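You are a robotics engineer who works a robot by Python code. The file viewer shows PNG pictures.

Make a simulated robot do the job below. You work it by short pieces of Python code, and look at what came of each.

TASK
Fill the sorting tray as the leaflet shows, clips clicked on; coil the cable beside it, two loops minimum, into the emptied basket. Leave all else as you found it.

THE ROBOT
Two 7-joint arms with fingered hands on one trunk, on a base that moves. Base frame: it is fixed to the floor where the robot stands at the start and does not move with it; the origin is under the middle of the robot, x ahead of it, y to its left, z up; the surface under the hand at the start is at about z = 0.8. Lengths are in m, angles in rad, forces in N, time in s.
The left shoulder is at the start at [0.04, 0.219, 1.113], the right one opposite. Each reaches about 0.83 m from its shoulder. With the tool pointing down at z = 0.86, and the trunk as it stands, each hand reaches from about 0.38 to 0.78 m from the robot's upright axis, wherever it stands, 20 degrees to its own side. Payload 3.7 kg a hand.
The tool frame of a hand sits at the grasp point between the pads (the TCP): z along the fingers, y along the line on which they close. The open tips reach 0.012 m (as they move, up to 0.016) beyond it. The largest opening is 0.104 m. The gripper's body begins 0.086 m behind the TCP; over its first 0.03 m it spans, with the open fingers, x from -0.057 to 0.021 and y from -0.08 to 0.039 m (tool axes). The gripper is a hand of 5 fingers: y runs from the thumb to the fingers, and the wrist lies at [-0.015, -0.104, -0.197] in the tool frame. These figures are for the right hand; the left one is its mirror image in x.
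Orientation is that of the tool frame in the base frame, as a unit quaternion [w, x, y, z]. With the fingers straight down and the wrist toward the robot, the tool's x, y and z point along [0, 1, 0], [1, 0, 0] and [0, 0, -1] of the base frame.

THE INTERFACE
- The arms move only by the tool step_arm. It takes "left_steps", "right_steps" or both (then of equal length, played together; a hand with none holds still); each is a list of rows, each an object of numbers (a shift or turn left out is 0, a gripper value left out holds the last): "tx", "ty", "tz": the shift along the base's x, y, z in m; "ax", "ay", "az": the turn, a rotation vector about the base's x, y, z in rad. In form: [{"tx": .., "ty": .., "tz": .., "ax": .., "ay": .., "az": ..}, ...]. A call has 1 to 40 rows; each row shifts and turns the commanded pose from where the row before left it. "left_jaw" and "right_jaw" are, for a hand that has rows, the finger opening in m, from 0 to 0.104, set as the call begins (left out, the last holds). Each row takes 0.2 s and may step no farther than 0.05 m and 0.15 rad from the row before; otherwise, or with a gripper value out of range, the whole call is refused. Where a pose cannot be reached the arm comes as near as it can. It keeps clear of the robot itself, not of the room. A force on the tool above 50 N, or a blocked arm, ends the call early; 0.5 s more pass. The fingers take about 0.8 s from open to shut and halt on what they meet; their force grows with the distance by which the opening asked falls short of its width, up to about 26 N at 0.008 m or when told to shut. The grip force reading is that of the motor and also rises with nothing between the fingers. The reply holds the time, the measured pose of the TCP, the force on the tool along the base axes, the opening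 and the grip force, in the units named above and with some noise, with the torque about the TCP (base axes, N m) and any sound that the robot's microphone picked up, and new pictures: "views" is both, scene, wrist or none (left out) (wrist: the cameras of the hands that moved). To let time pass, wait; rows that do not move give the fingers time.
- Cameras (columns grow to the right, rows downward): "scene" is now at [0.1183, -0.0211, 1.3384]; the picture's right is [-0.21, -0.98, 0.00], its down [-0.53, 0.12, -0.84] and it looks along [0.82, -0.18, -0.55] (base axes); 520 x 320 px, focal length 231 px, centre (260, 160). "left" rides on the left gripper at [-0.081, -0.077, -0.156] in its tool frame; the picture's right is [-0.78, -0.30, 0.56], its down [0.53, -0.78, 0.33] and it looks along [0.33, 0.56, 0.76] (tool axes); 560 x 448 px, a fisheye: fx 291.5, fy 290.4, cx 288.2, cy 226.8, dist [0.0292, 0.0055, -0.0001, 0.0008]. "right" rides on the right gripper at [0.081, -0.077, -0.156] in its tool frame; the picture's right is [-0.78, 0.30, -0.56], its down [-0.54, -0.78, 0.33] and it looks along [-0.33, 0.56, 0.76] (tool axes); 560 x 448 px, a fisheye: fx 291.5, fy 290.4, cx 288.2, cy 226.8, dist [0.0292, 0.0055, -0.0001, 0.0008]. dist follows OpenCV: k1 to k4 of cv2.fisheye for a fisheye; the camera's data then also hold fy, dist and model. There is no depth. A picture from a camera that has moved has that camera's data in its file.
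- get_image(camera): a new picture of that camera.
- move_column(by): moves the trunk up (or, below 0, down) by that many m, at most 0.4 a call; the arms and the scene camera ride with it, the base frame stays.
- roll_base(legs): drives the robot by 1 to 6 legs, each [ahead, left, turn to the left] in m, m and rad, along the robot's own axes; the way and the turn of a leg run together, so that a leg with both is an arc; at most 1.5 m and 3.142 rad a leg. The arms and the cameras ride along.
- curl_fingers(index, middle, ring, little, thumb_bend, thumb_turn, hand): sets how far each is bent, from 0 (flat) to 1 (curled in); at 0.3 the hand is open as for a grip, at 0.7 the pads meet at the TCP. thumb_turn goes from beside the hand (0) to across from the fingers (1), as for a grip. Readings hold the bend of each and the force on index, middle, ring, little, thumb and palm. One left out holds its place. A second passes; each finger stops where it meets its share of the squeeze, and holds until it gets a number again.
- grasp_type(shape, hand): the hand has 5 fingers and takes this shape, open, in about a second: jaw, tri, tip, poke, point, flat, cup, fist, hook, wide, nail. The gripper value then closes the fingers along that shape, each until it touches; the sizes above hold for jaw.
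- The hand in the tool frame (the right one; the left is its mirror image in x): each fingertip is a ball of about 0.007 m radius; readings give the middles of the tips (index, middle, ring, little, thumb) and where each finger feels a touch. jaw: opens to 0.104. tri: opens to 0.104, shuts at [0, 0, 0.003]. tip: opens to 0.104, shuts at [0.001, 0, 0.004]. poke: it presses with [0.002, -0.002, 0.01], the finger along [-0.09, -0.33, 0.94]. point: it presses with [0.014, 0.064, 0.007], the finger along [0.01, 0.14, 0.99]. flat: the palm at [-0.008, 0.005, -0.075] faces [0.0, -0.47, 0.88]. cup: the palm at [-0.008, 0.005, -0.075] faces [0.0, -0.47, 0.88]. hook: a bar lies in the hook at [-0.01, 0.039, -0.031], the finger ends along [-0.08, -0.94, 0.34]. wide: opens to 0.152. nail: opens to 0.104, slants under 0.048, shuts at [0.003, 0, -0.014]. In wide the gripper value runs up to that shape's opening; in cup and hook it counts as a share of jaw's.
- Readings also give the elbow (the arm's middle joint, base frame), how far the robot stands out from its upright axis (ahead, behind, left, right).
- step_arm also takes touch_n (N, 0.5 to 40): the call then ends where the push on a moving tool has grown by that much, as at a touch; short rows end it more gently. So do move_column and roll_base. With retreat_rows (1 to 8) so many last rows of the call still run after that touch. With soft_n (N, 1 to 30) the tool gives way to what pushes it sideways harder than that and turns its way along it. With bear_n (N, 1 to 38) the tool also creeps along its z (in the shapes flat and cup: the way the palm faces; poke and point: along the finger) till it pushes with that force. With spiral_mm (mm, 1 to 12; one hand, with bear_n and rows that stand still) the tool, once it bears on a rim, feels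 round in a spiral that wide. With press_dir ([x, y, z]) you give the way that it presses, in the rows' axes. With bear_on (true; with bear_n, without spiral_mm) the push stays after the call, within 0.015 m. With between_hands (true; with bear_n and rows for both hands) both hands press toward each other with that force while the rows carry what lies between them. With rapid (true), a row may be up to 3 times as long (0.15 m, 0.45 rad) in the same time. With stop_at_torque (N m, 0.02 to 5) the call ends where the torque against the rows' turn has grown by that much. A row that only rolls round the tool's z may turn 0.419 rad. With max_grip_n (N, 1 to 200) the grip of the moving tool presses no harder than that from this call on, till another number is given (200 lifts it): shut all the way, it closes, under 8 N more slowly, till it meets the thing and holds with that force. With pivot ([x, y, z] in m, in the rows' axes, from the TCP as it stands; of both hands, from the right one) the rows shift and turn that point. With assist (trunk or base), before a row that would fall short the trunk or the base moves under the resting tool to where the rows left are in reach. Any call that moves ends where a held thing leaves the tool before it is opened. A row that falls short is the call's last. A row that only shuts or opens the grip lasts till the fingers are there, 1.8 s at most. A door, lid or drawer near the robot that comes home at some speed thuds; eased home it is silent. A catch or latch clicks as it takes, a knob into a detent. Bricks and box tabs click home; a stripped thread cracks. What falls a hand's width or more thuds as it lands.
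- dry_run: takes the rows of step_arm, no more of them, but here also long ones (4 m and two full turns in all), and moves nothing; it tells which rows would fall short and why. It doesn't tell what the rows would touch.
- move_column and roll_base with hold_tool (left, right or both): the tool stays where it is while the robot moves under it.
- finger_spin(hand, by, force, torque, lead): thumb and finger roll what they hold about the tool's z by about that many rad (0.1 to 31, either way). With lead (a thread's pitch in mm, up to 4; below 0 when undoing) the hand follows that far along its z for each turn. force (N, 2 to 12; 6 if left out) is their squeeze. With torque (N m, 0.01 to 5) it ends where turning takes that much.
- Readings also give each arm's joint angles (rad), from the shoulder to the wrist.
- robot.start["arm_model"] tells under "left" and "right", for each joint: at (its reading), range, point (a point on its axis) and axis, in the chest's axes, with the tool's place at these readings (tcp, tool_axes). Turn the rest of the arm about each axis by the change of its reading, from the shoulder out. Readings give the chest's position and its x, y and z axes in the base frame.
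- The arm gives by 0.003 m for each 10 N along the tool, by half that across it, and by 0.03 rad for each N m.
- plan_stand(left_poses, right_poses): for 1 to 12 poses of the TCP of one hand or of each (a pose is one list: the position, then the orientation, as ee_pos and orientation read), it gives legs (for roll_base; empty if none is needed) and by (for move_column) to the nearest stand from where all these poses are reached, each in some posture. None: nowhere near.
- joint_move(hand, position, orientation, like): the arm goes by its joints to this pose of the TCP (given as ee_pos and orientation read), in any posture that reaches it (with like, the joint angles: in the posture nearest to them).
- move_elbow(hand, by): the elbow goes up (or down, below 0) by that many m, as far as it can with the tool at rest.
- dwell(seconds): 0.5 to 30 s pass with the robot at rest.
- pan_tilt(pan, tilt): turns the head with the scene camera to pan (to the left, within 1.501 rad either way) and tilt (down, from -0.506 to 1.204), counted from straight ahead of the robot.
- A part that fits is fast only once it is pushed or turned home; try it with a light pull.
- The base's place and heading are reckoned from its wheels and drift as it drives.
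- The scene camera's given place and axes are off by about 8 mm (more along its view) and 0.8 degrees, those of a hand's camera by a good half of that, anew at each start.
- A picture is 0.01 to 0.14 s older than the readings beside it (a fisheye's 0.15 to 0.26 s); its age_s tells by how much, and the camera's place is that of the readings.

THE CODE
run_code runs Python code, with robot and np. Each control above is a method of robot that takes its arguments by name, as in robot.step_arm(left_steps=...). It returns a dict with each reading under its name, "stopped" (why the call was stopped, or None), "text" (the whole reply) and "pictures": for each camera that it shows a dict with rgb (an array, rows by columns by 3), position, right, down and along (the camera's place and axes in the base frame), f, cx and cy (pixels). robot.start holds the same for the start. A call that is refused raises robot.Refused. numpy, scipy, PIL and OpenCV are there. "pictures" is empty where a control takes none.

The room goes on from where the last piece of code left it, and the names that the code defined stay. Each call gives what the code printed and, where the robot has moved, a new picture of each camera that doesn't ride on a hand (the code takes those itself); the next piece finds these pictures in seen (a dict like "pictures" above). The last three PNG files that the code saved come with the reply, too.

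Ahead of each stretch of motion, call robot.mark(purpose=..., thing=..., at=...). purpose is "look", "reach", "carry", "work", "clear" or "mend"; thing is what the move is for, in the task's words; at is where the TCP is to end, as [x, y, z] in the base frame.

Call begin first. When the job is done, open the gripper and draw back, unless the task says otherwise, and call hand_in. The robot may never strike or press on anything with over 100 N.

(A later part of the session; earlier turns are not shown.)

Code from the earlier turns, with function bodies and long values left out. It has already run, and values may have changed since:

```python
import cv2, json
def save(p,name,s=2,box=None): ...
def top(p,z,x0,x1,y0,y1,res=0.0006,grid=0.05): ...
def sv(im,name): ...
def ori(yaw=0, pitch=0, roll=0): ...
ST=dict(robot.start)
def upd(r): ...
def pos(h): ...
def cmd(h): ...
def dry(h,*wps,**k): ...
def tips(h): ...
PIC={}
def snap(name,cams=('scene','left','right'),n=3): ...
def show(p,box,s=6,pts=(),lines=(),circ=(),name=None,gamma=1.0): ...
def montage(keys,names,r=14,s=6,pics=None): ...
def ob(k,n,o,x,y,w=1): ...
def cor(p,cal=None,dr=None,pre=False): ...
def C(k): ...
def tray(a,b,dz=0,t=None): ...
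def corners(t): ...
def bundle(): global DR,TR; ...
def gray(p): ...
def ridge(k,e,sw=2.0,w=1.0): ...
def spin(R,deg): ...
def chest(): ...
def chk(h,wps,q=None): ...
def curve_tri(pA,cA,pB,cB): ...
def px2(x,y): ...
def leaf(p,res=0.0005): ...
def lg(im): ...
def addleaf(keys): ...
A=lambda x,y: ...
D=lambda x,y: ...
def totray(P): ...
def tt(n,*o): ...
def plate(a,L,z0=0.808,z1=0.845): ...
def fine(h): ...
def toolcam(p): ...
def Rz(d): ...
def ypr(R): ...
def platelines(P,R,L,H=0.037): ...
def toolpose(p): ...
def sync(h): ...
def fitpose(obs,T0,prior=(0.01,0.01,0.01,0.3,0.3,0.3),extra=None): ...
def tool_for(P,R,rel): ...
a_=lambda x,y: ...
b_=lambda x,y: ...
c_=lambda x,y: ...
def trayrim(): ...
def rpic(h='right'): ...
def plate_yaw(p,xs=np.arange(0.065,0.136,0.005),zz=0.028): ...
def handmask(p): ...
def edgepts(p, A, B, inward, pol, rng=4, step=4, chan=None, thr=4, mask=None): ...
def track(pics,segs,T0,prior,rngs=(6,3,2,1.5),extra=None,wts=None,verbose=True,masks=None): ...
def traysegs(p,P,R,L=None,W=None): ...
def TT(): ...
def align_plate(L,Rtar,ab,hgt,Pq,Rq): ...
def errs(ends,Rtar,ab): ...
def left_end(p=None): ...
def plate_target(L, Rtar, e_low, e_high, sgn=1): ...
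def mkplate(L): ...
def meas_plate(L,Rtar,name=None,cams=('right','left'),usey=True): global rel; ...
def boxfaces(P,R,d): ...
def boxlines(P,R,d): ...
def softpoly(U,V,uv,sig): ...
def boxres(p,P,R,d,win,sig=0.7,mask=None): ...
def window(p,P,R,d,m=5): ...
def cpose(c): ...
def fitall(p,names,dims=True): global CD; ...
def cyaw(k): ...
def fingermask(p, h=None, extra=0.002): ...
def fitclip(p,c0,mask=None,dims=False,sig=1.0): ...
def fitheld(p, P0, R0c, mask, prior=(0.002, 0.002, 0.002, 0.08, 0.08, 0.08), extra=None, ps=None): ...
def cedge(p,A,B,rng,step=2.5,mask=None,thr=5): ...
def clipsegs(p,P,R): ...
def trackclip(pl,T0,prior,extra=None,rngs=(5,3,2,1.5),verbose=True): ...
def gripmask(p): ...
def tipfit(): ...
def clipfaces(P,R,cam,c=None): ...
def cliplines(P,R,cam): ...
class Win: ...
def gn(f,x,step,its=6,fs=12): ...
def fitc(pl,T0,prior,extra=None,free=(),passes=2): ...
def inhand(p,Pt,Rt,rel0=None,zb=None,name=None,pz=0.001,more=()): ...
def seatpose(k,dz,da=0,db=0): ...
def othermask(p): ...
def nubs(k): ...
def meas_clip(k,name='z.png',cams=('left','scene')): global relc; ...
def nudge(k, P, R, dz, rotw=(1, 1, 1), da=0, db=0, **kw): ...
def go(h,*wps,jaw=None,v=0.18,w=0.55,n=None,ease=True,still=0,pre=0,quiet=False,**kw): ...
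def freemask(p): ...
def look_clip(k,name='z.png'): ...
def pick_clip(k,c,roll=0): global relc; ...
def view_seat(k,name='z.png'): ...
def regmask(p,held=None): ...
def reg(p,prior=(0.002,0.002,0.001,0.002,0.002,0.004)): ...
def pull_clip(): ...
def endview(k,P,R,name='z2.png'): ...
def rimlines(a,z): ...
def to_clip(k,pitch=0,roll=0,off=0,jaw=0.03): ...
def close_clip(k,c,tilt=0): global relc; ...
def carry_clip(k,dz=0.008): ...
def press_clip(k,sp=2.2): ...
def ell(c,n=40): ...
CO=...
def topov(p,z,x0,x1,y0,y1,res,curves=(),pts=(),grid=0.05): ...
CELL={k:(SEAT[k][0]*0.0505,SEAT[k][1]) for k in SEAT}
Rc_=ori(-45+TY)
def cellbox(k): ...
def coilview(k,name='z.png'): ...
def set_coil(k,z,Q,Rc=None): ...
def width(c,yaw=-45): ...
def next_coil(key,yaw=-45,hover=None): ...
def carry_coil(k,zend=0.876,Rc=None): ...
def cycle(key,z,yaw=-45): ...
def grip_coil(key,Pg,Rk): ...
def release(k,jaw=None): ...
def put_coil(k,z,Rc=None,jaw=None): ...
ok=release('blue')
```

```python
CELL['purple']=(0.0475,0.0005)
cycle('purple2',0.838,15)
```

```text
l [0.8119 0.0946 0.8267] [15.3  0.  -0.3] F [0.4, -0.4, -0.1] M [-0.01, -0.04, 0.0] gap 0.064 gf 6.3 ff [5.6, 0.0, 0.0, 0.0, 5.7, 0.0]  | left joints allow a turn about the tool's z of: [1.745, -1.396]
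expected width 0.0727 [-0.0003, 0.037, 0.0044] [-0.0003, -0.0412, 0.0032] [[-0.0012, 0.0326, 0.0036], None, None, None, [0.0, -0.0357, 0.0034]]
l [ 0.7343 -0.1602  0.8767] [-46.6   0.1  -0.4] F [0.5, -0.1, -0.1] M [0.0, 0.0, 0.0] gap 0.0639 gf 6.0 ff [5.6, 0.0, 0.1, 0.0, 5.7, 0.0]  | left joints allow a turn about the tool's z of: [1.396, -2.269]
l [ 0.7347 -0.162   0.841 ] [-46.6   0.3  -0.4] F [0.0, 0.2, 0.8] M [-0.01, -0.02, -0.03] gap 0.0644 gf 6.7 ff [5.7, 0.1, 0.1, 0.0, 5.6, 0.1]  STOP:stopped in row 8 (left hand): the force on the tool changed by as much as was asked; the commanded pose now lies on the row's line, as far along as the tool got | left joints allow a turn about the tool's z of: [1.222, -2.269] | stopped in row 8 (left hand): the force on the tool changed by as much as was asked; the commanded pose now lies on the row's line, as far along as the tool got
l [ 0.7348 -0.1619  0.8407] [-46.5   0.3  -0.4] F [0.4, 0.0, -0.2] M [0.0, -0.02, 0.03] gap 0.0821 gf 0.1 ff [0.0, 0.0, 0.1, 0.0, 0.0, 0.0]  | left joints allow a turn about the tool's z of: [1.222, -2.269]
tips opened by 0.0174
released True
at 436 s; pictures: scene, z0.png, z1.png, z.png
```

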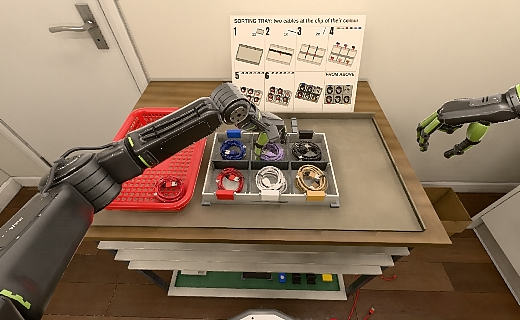

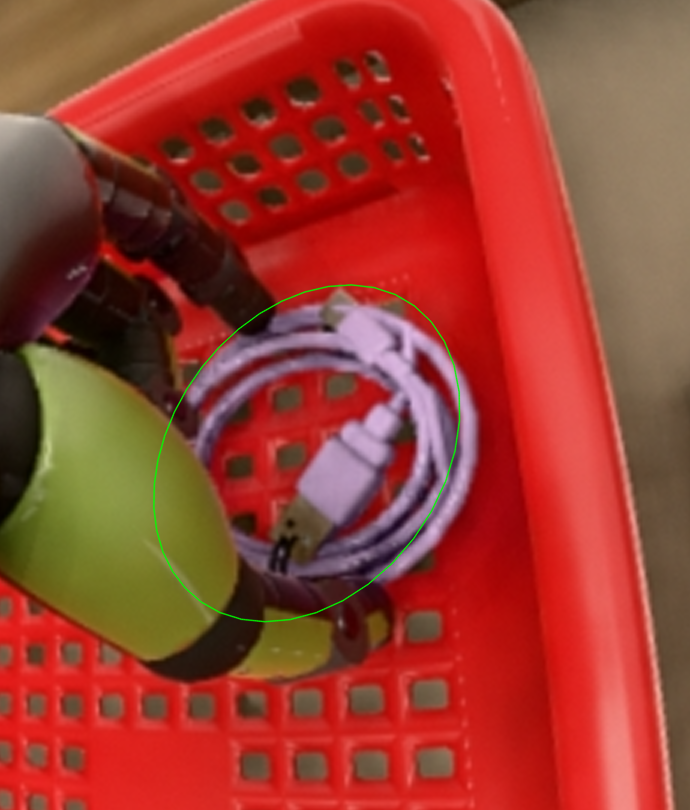

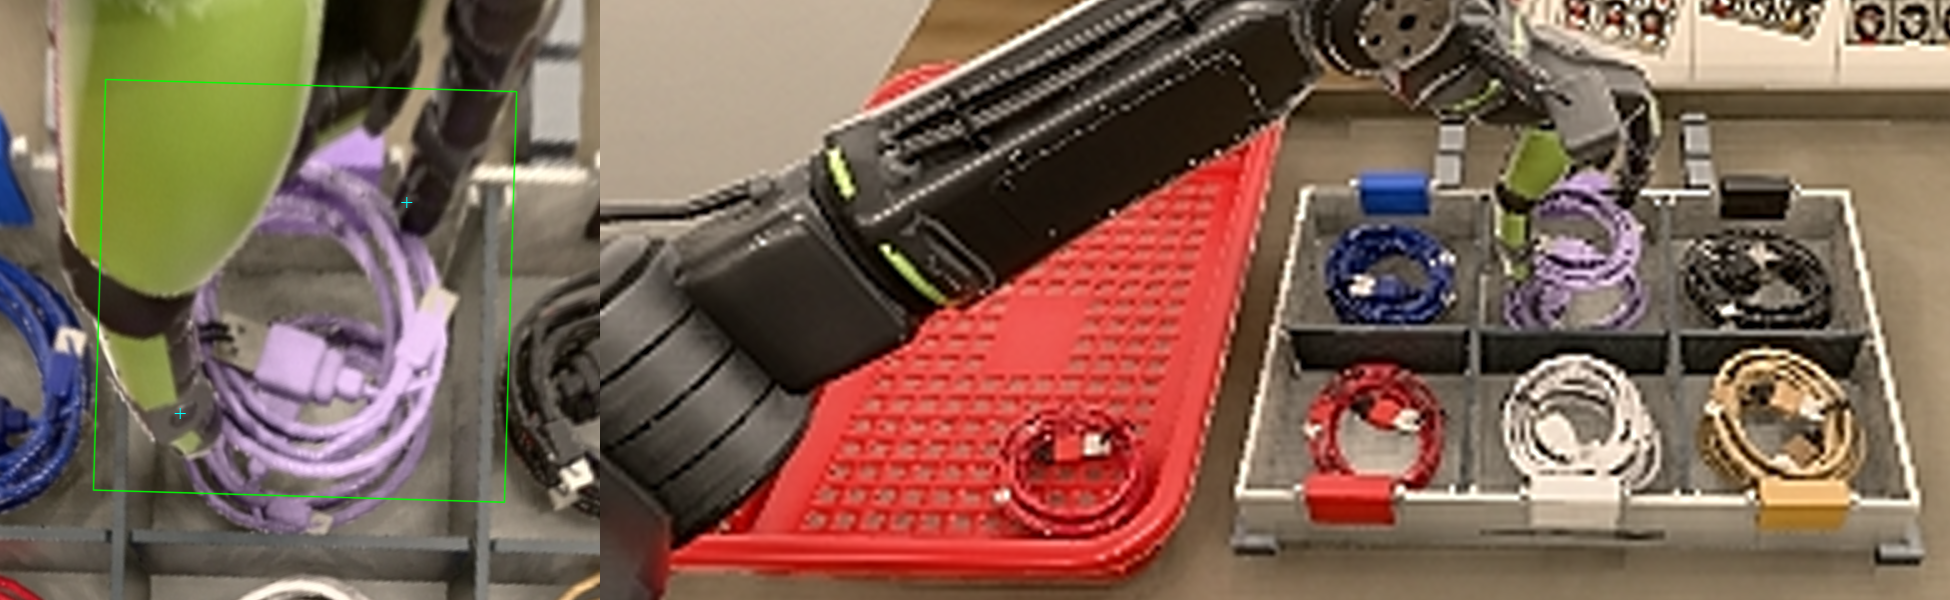

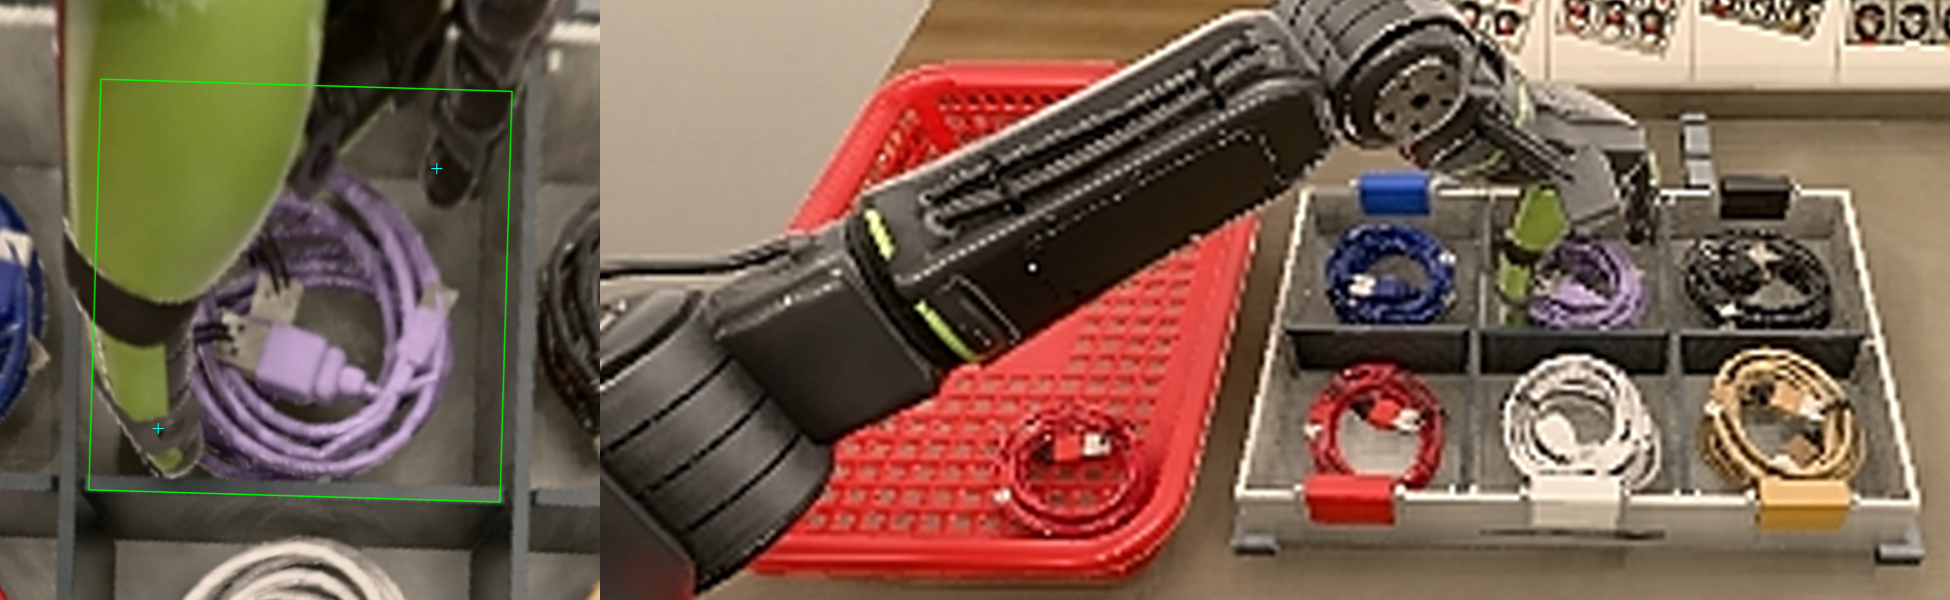

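```python
cycle('red2',0.838,-47)
```

```text
l [0.6198 0.1013 0.826 ] [-47.    0.2  -0.2] F [-0.1, 0.5, 0.3] M [0.02, -0.02, 0.02] gap 0.0658 gf 6.1 ff [4.9, 0.1, 0.1, 0.0, 5.1, 0.0]  | left joints allow a turn about the tool's z of: [3.142, -2.618]
expected width 0.071 [-0.0002, 0.0403, 0.0048] [-0.0002, -0.0399, 0.0027] [[0.0013, 0.035, 0.0045], None, None, None, [-0.0002, -0.034, 0.0029]]
l [ 0.6363 -0.0515  0.8764] [-46.5   0.3  -0.1] F [-0.5, -1.5, -0.9] M [0.01, 0.03, 0.0] gap 0.0658 gf 5.7 ff [5.2, 0.1, 0.0, 0.0, 5.2, 0.0]  | left joints allow a turn about the tool's z of: [3.316, -2.443]
l [ 0.6394 -0.0524  0.8391] [-46.5   0.4  -0. ] F [0.1, -0.2, 0.3] M [-0.01, 0.0, 0.0] gap 0.0642 gf 5.9 ff [5.5, 0.0, 0.0, 0.0, 5.6, 0.1]  STOP:stopped in row 8 (left hand): the force on the tool changed by as much as was asked; the commanded pose now lies on the row's line, as far along as the tool got | left joints allow a turn about the tool's z of: [3.316, -2.443] | stopped in row 8 (left hand): the force on the tool changed by as much as was asked; the commanded pose now lies on the row's line, as far along as the tool got
l [ 0.6395 -0.0524  0.8391] [-46.5   0.4  -0. ] F [-0.9, -0.1, 0.5] M [-0.02, 0.02, -0.02] gap 0.0828 gf 0.1 ff [0.0, 0.0, 0.1, 0.1, 0.1, 0.0]  | left joints allow a turn about the tool's z of: [3.316, -2.443]
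tips opened by 0.0189
released True
at 449 s; pictures: scene, z0.png, z1.png, z.png
```

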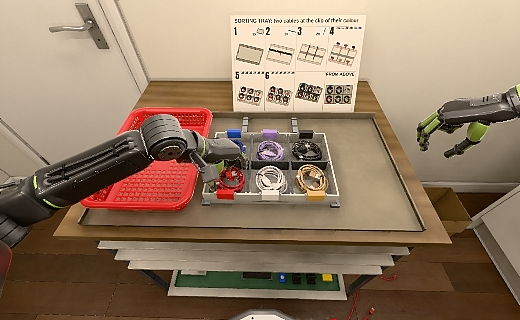

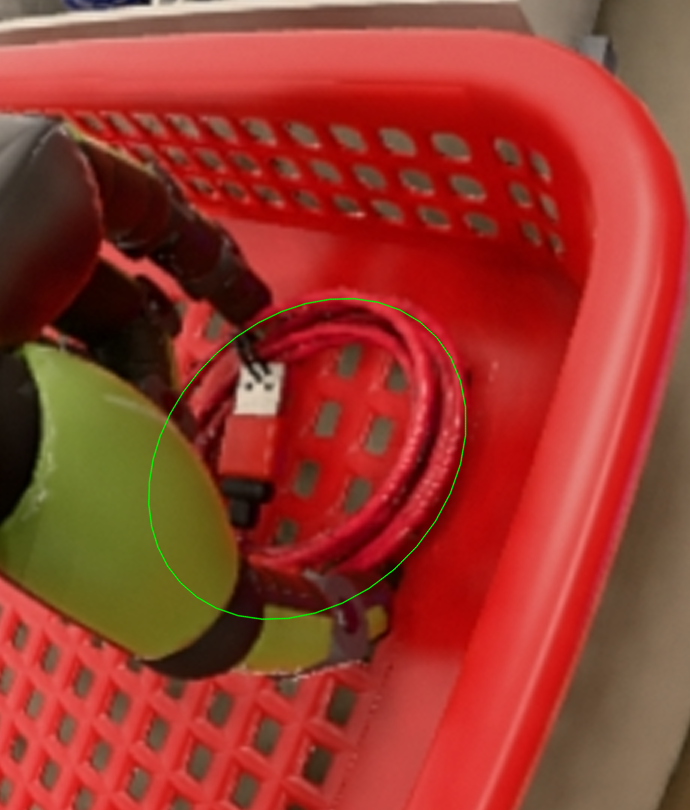

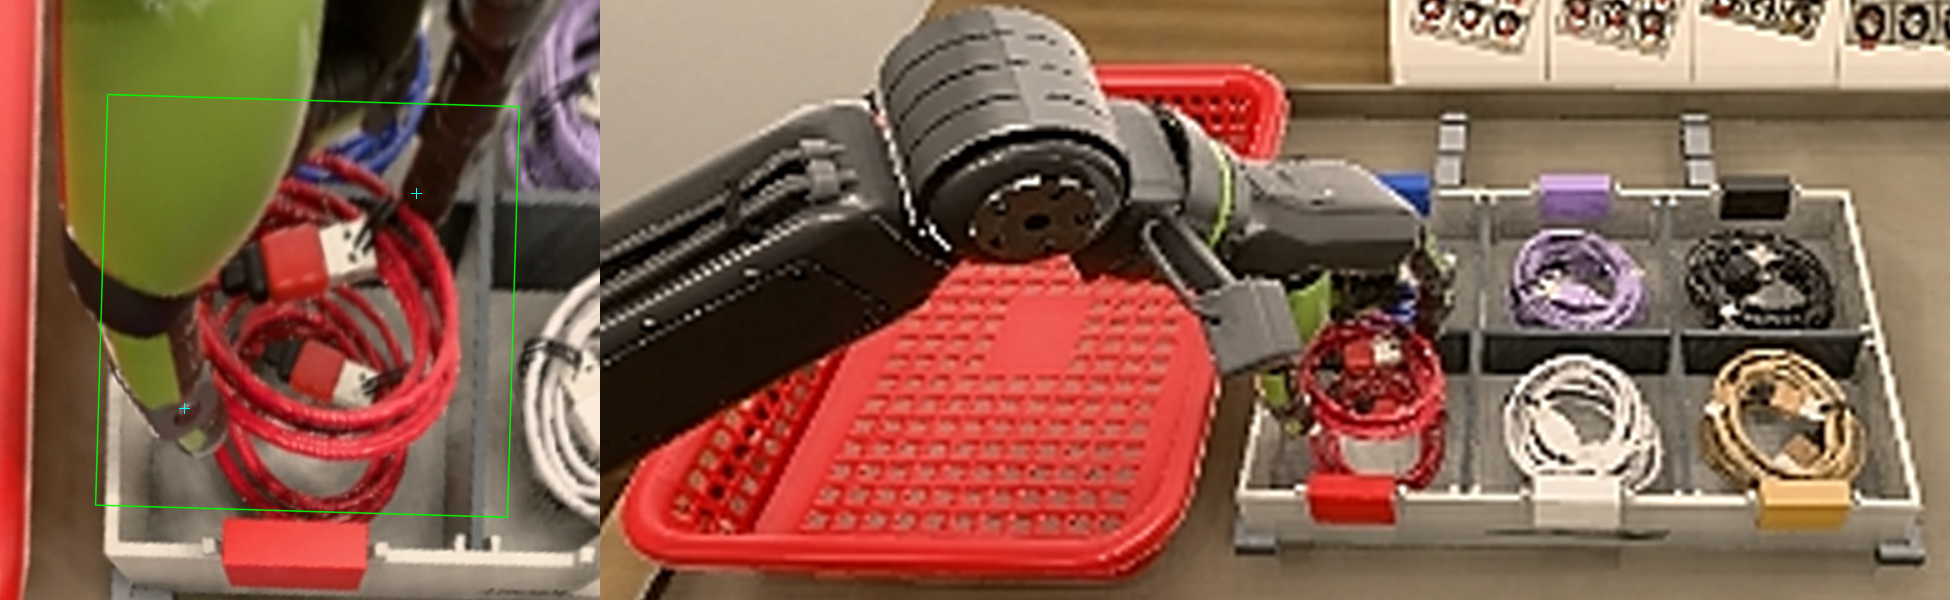

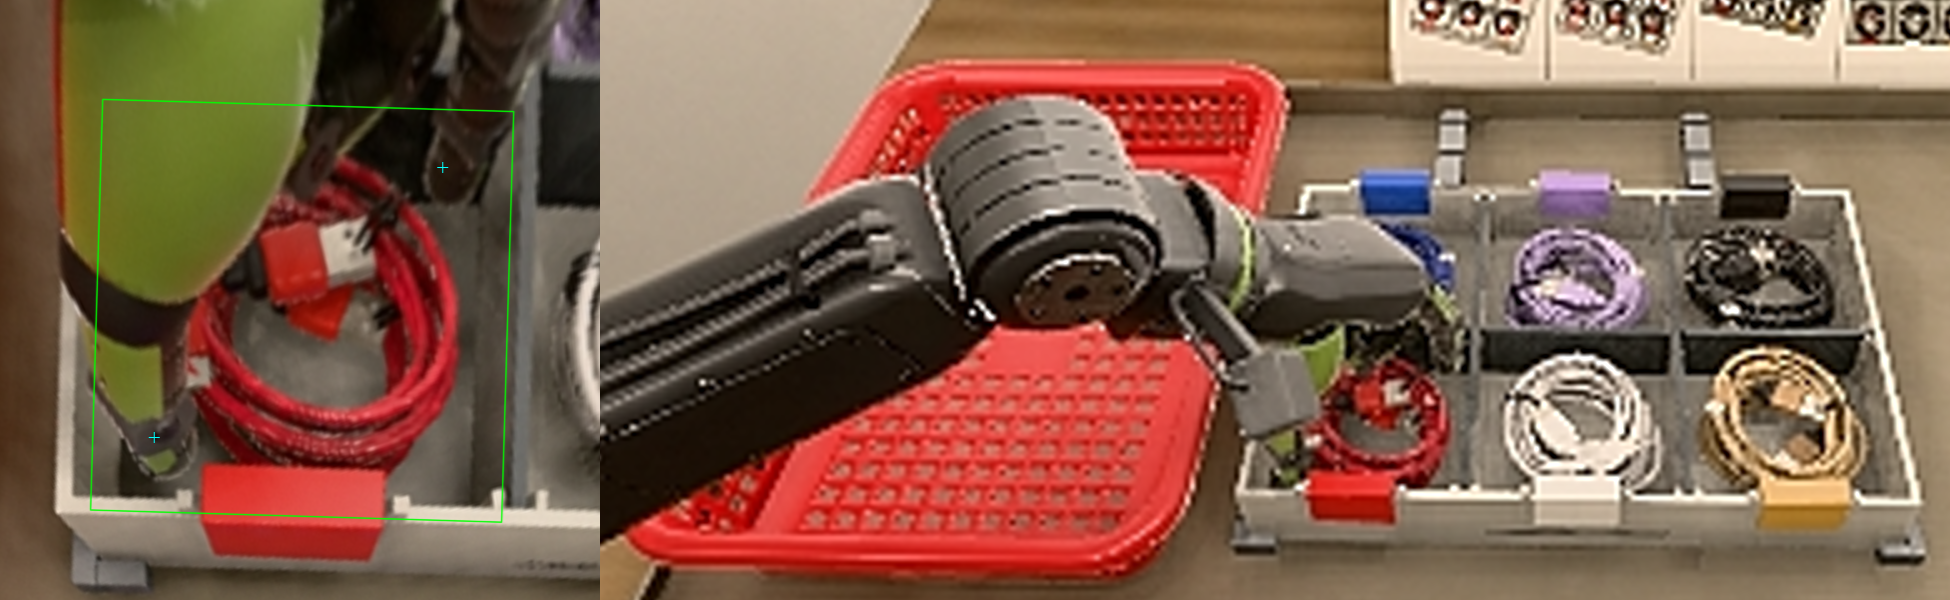

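```python
P,R=sync('left');Pp=np.array([0.62,0.17,0.97])
robot.mark(purpose='clear',thing='red cable coil',at=[float(a) for a in Pp])
go('left',(np.r_[P[:2],0.872],R),(np.array([P[0],P[1]+0.02,0.905]),R),(Pp,ori(-50)),v=0.17,still=2)
snap('h0',n=4)
show(C('h0s'),(70,100,350,220),6.5,name='z.png');save(PIC['h0l'],'z1.png',2.5,(130,0,560,448));save(PIC['h0r'],'z2.png',2)
print(list(PIC.keys()));print(ST['stands out'],ST['trunk travel left (down, up)'],ST['chest position'],ST['robot x, y, heading'])
```

```text
l [0.6191 0.169  0.9682] [-49.9   0.1  -0.1] F [0.0, 0.2, 0.4] M [-0.02, 0.05, -0.01] gap 0.0828 gf 0.1 ff [0.0, 0.0, 0.1, 0.0, 0.0, 0.0]  | left joints allow a turn about the tool's z of: [2.793, -3.316]
['0s', '0l', '0r', '1s', '1r', '2s', '2l', '2r', '3s', '3l', '3r', '4s', '4r', '5s', '5r', '6s', '6l', '6r', '7s', '7l', '7r', '8s', '8r', '9s', '9r', '10s', '10r', '11s', '11r', '12r', '13s', '13r', '13l', '14s', '14l', '14r', '15s', '15l', '15r', '16r', '17s', '17l', '17r', '18s', '18l', '18r', '19s', '19l', '19r', '20s', '20l', '20r', '21l', '22s', '22l', '22r', '23r', '24s', '24l', '24r', '25s', '25l', '25r', '26s', '26l', '26r', 'a0s', 'a0l', 'a0r', 'a1l', 'a1r', 'a2s', 'b0s', 'b0r', 'b1s', 'b1l', 'b1r', 'b2s', 'b2l', 'b2r', 'c0l', 'c0s', 'd0r', 'e0s', 'e0l', 'e0r', 'f0s', 'f0l', 'f0r', 'g0l', 'g0s', 'g1l', 'g1s', 'g2l', 'g2s', 'h0s', 'h0l', 'h0r']
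[0.517, 0.374, 0.593, 0.586] [-0.35, 0.122] [0.1819, -0.1305, 1.1115] [0.1829, -0.1293, -0.004]
at 452 s; pictures: scene, z.png, z1.png, z2.png
```

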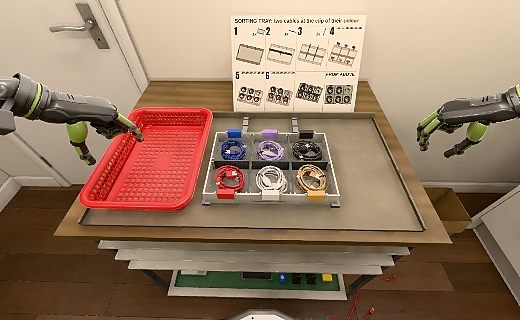

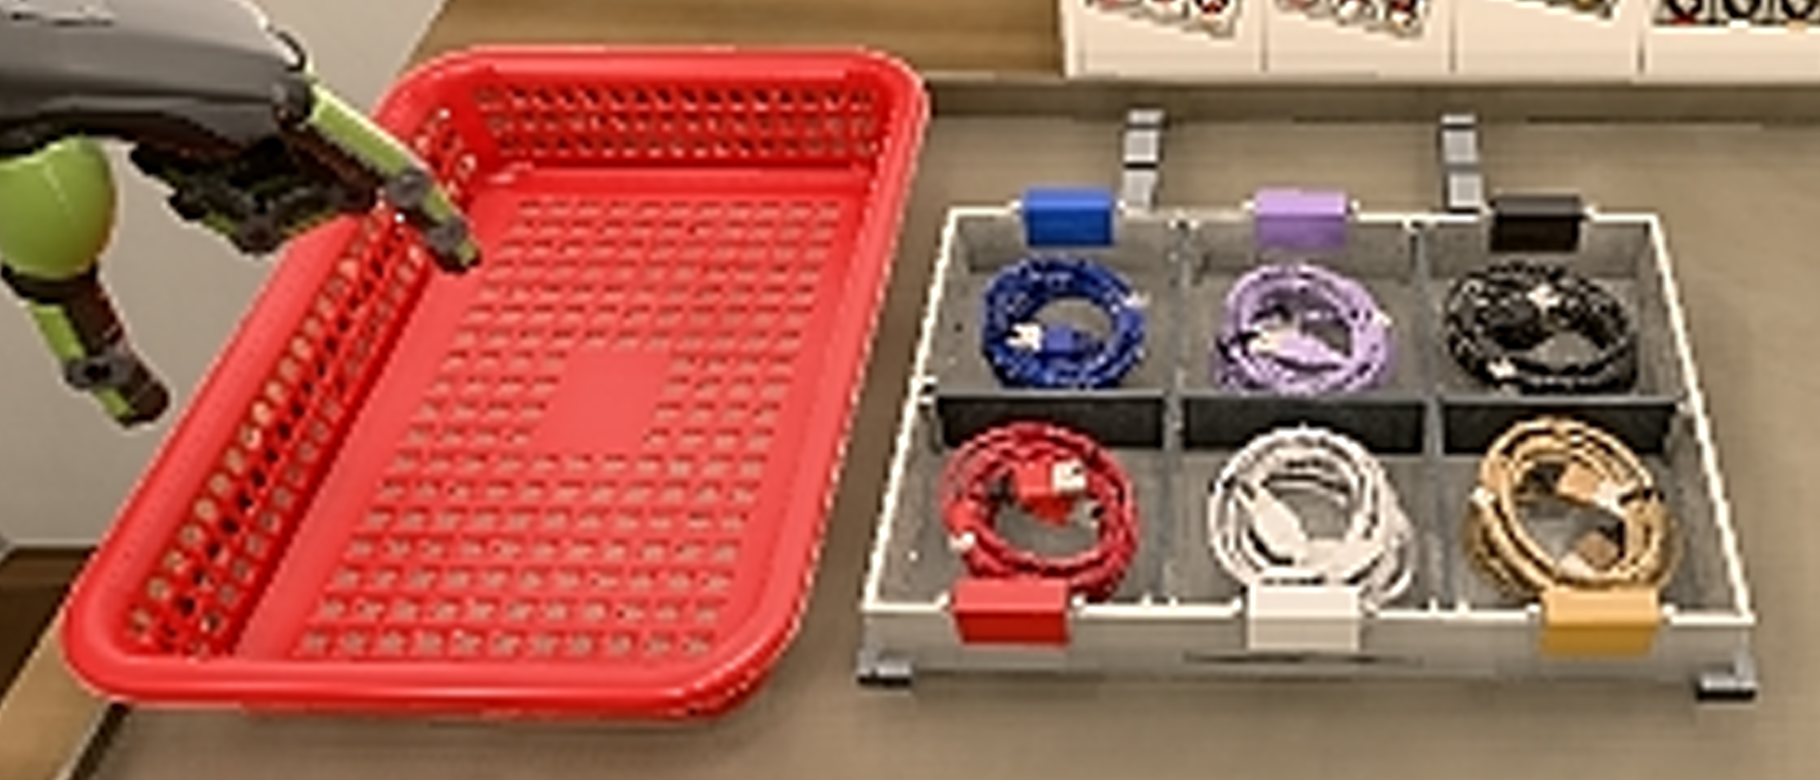

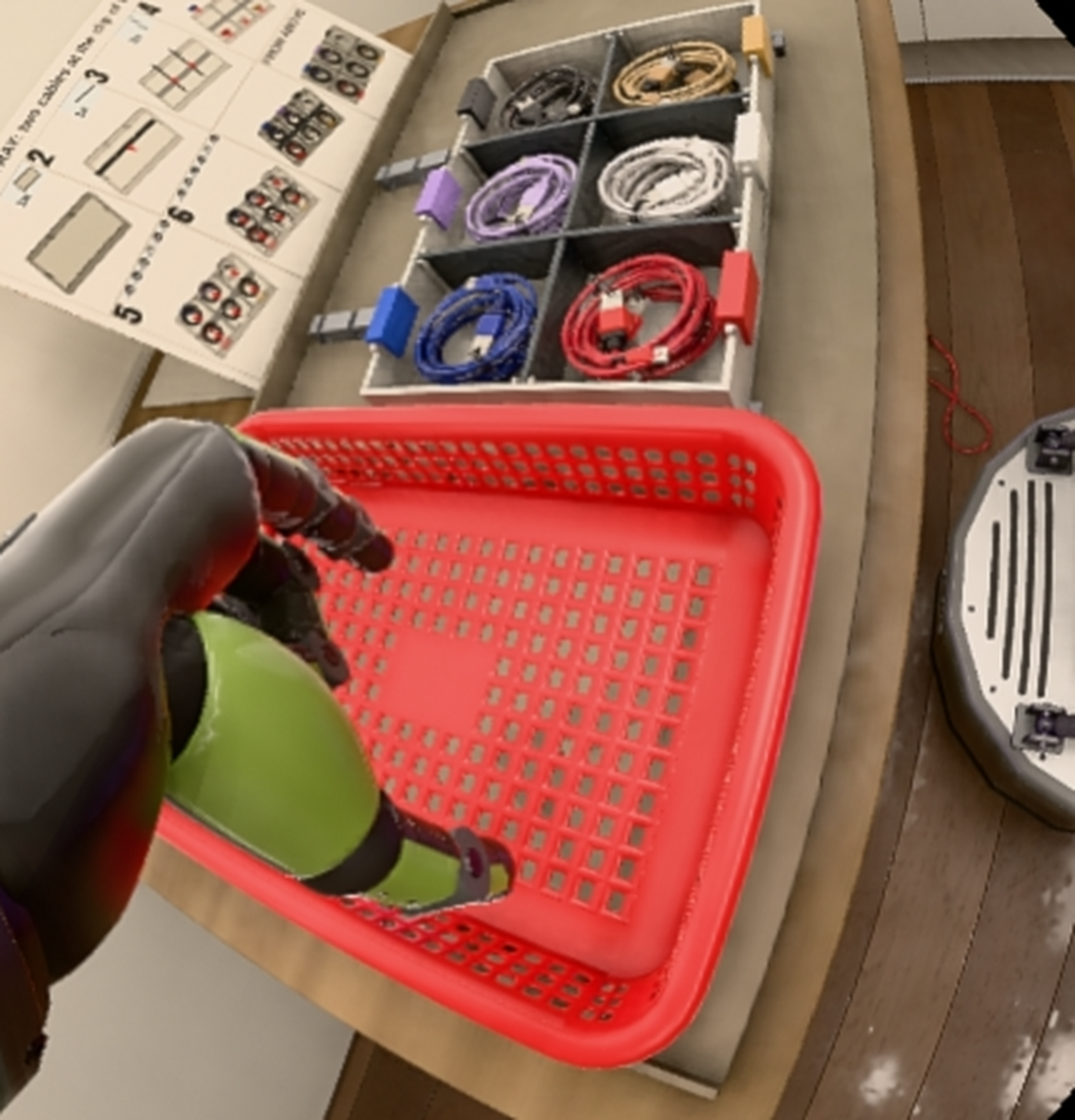

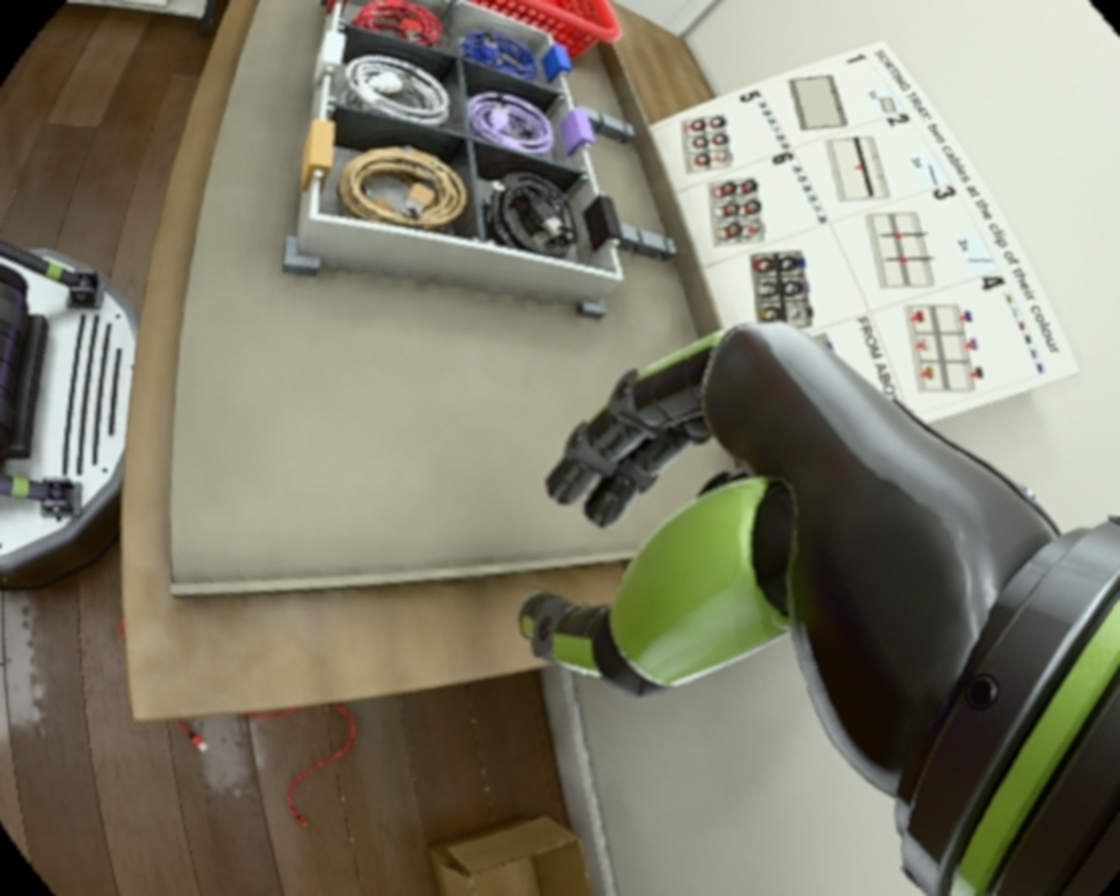

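```python
robot.mark(purpose='look',thing='cable',at=[float(a) for a in pos('right')])
r=upd(robot.pan_tilt(pan=-1.15,tilt=1.05))
snap('i0',cams=('scene',),n=4);save(PIC['i0s'],'z.png',3)
sv(np.hstack([top(C(k),0.002,0.2,0.9,-1.1,-0.3,res=0.0013,grid=0.1) for k in('i0s','h0r','d0r')]),'z1.png')
```

```text
at 454 s; pictures: scene, z.png, z1.png
```

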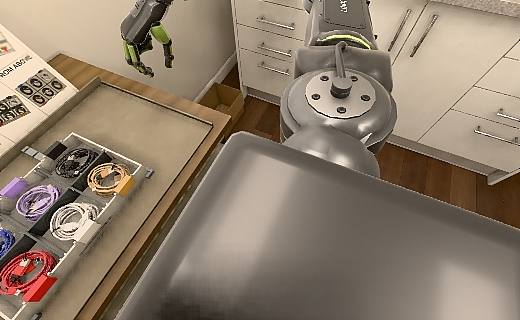

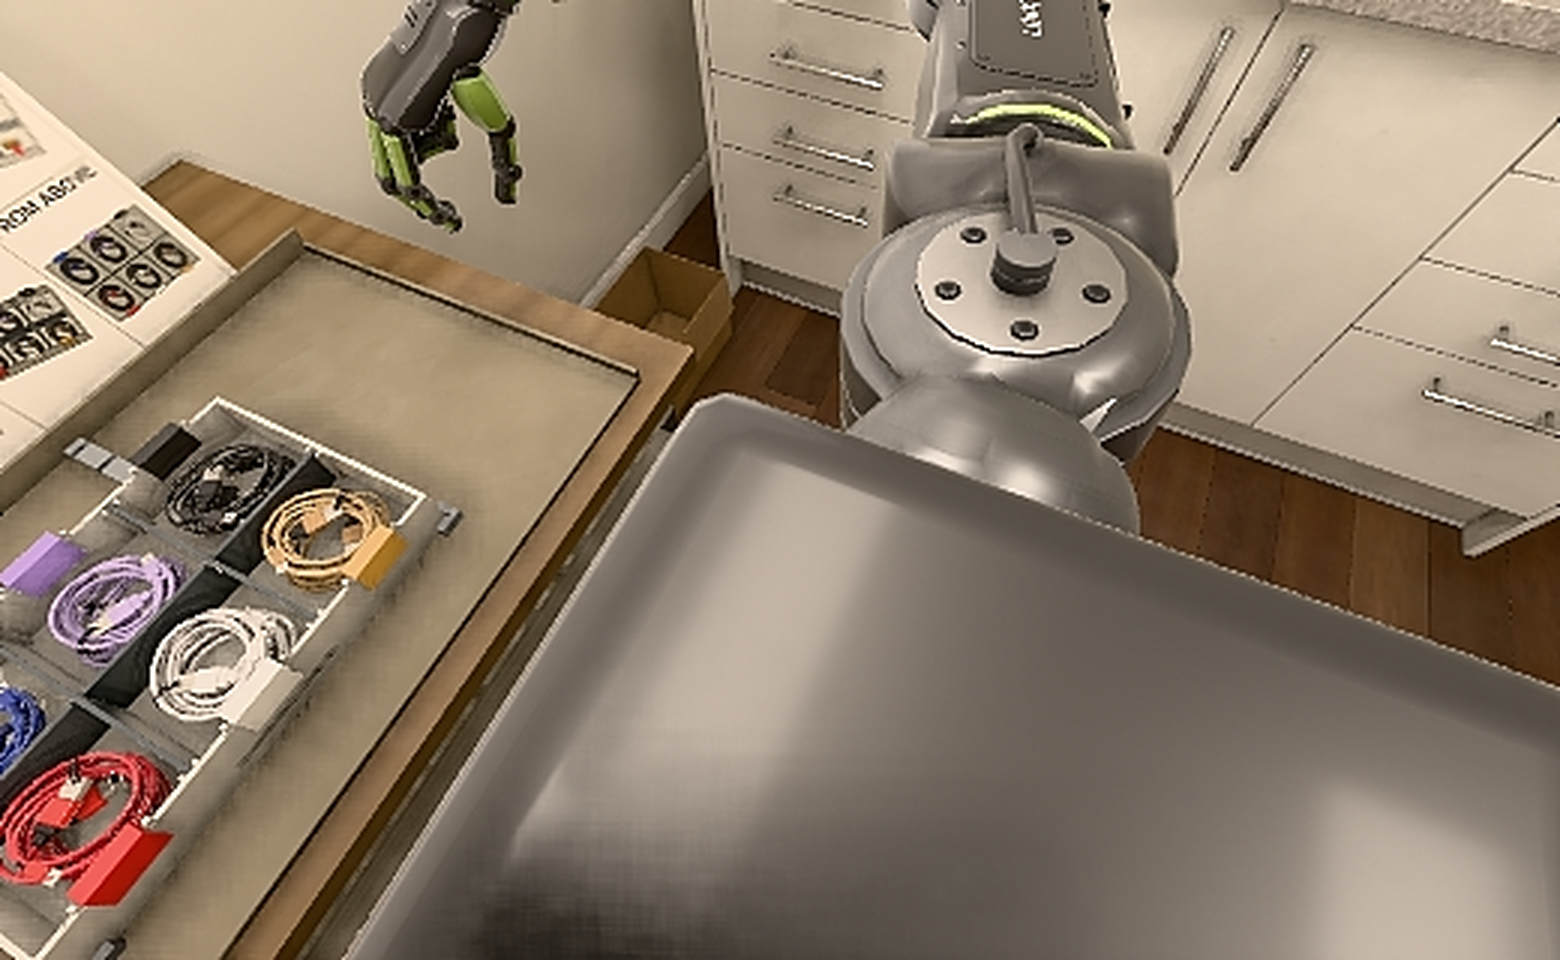

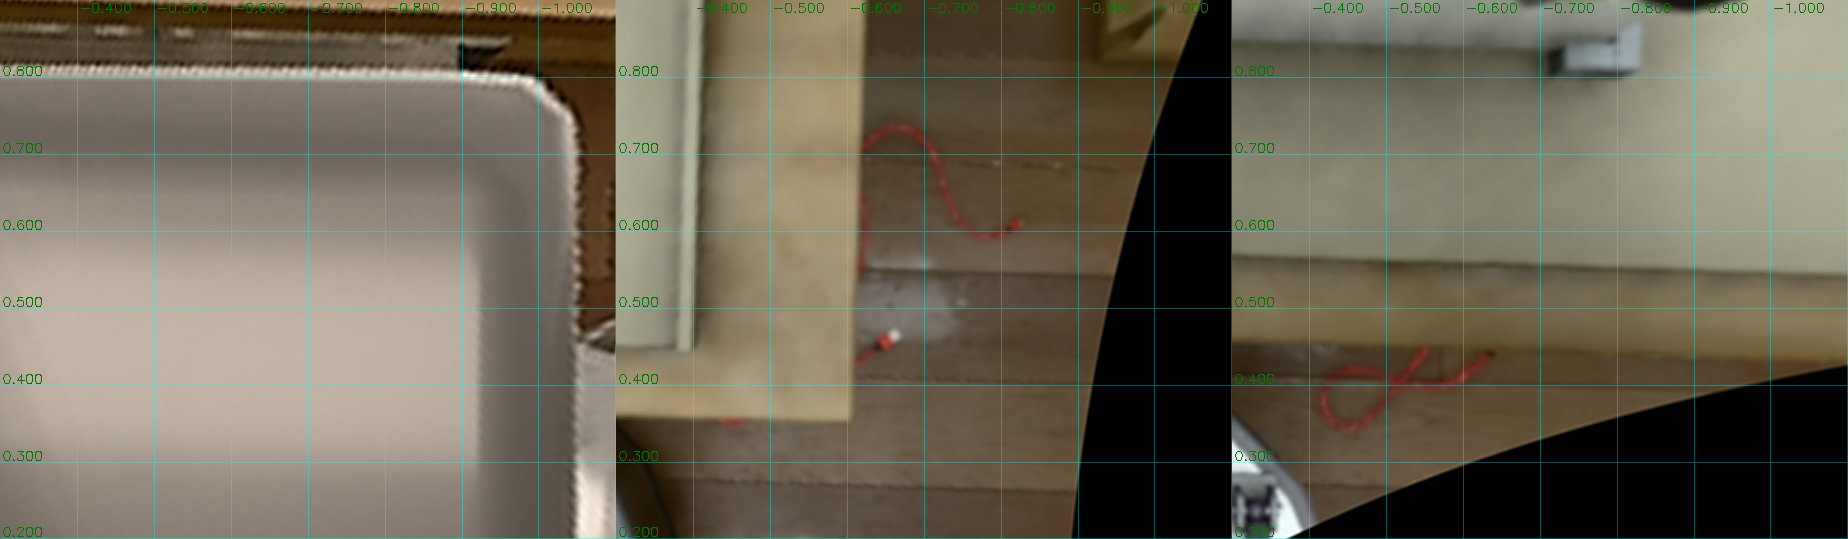

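```python
sv(np.hstack([top(C(k),0.002,-0.6,1.1,-1.7,-0.2,res=0.0025,grid=0.2) for k in('i0s','h0r','h0l')]),'z1.png')
def sheet(keys,w=620):
    ims=[]
    for k in keys:
        im=PIC[k]['rgb'];im=cv2.resize(im,(w,int(im.shape[0]*w/im.shape[1])),interpolation=cv2.INTER_CUBIC);c=np.zeros((500,w,3),np.uint8);c[:im.shape[0]]=im[:500];cv2.putText(c,k,(5,20),0,0.7,(255,255,0),2);ims.append(c)
    while len(ims)%3: ims.append(np.zeros_like(ims[0]))
    return np.vstack([np.hstack(ims[i:i+3]) for i in range(0,len(ims),3)])
sv(sheet(['2s','3s','4s','5s','6s','7s','8s','9s','10s']),'z.png')
```

```text
at 454 s; pictures: z1.png, z.png
```

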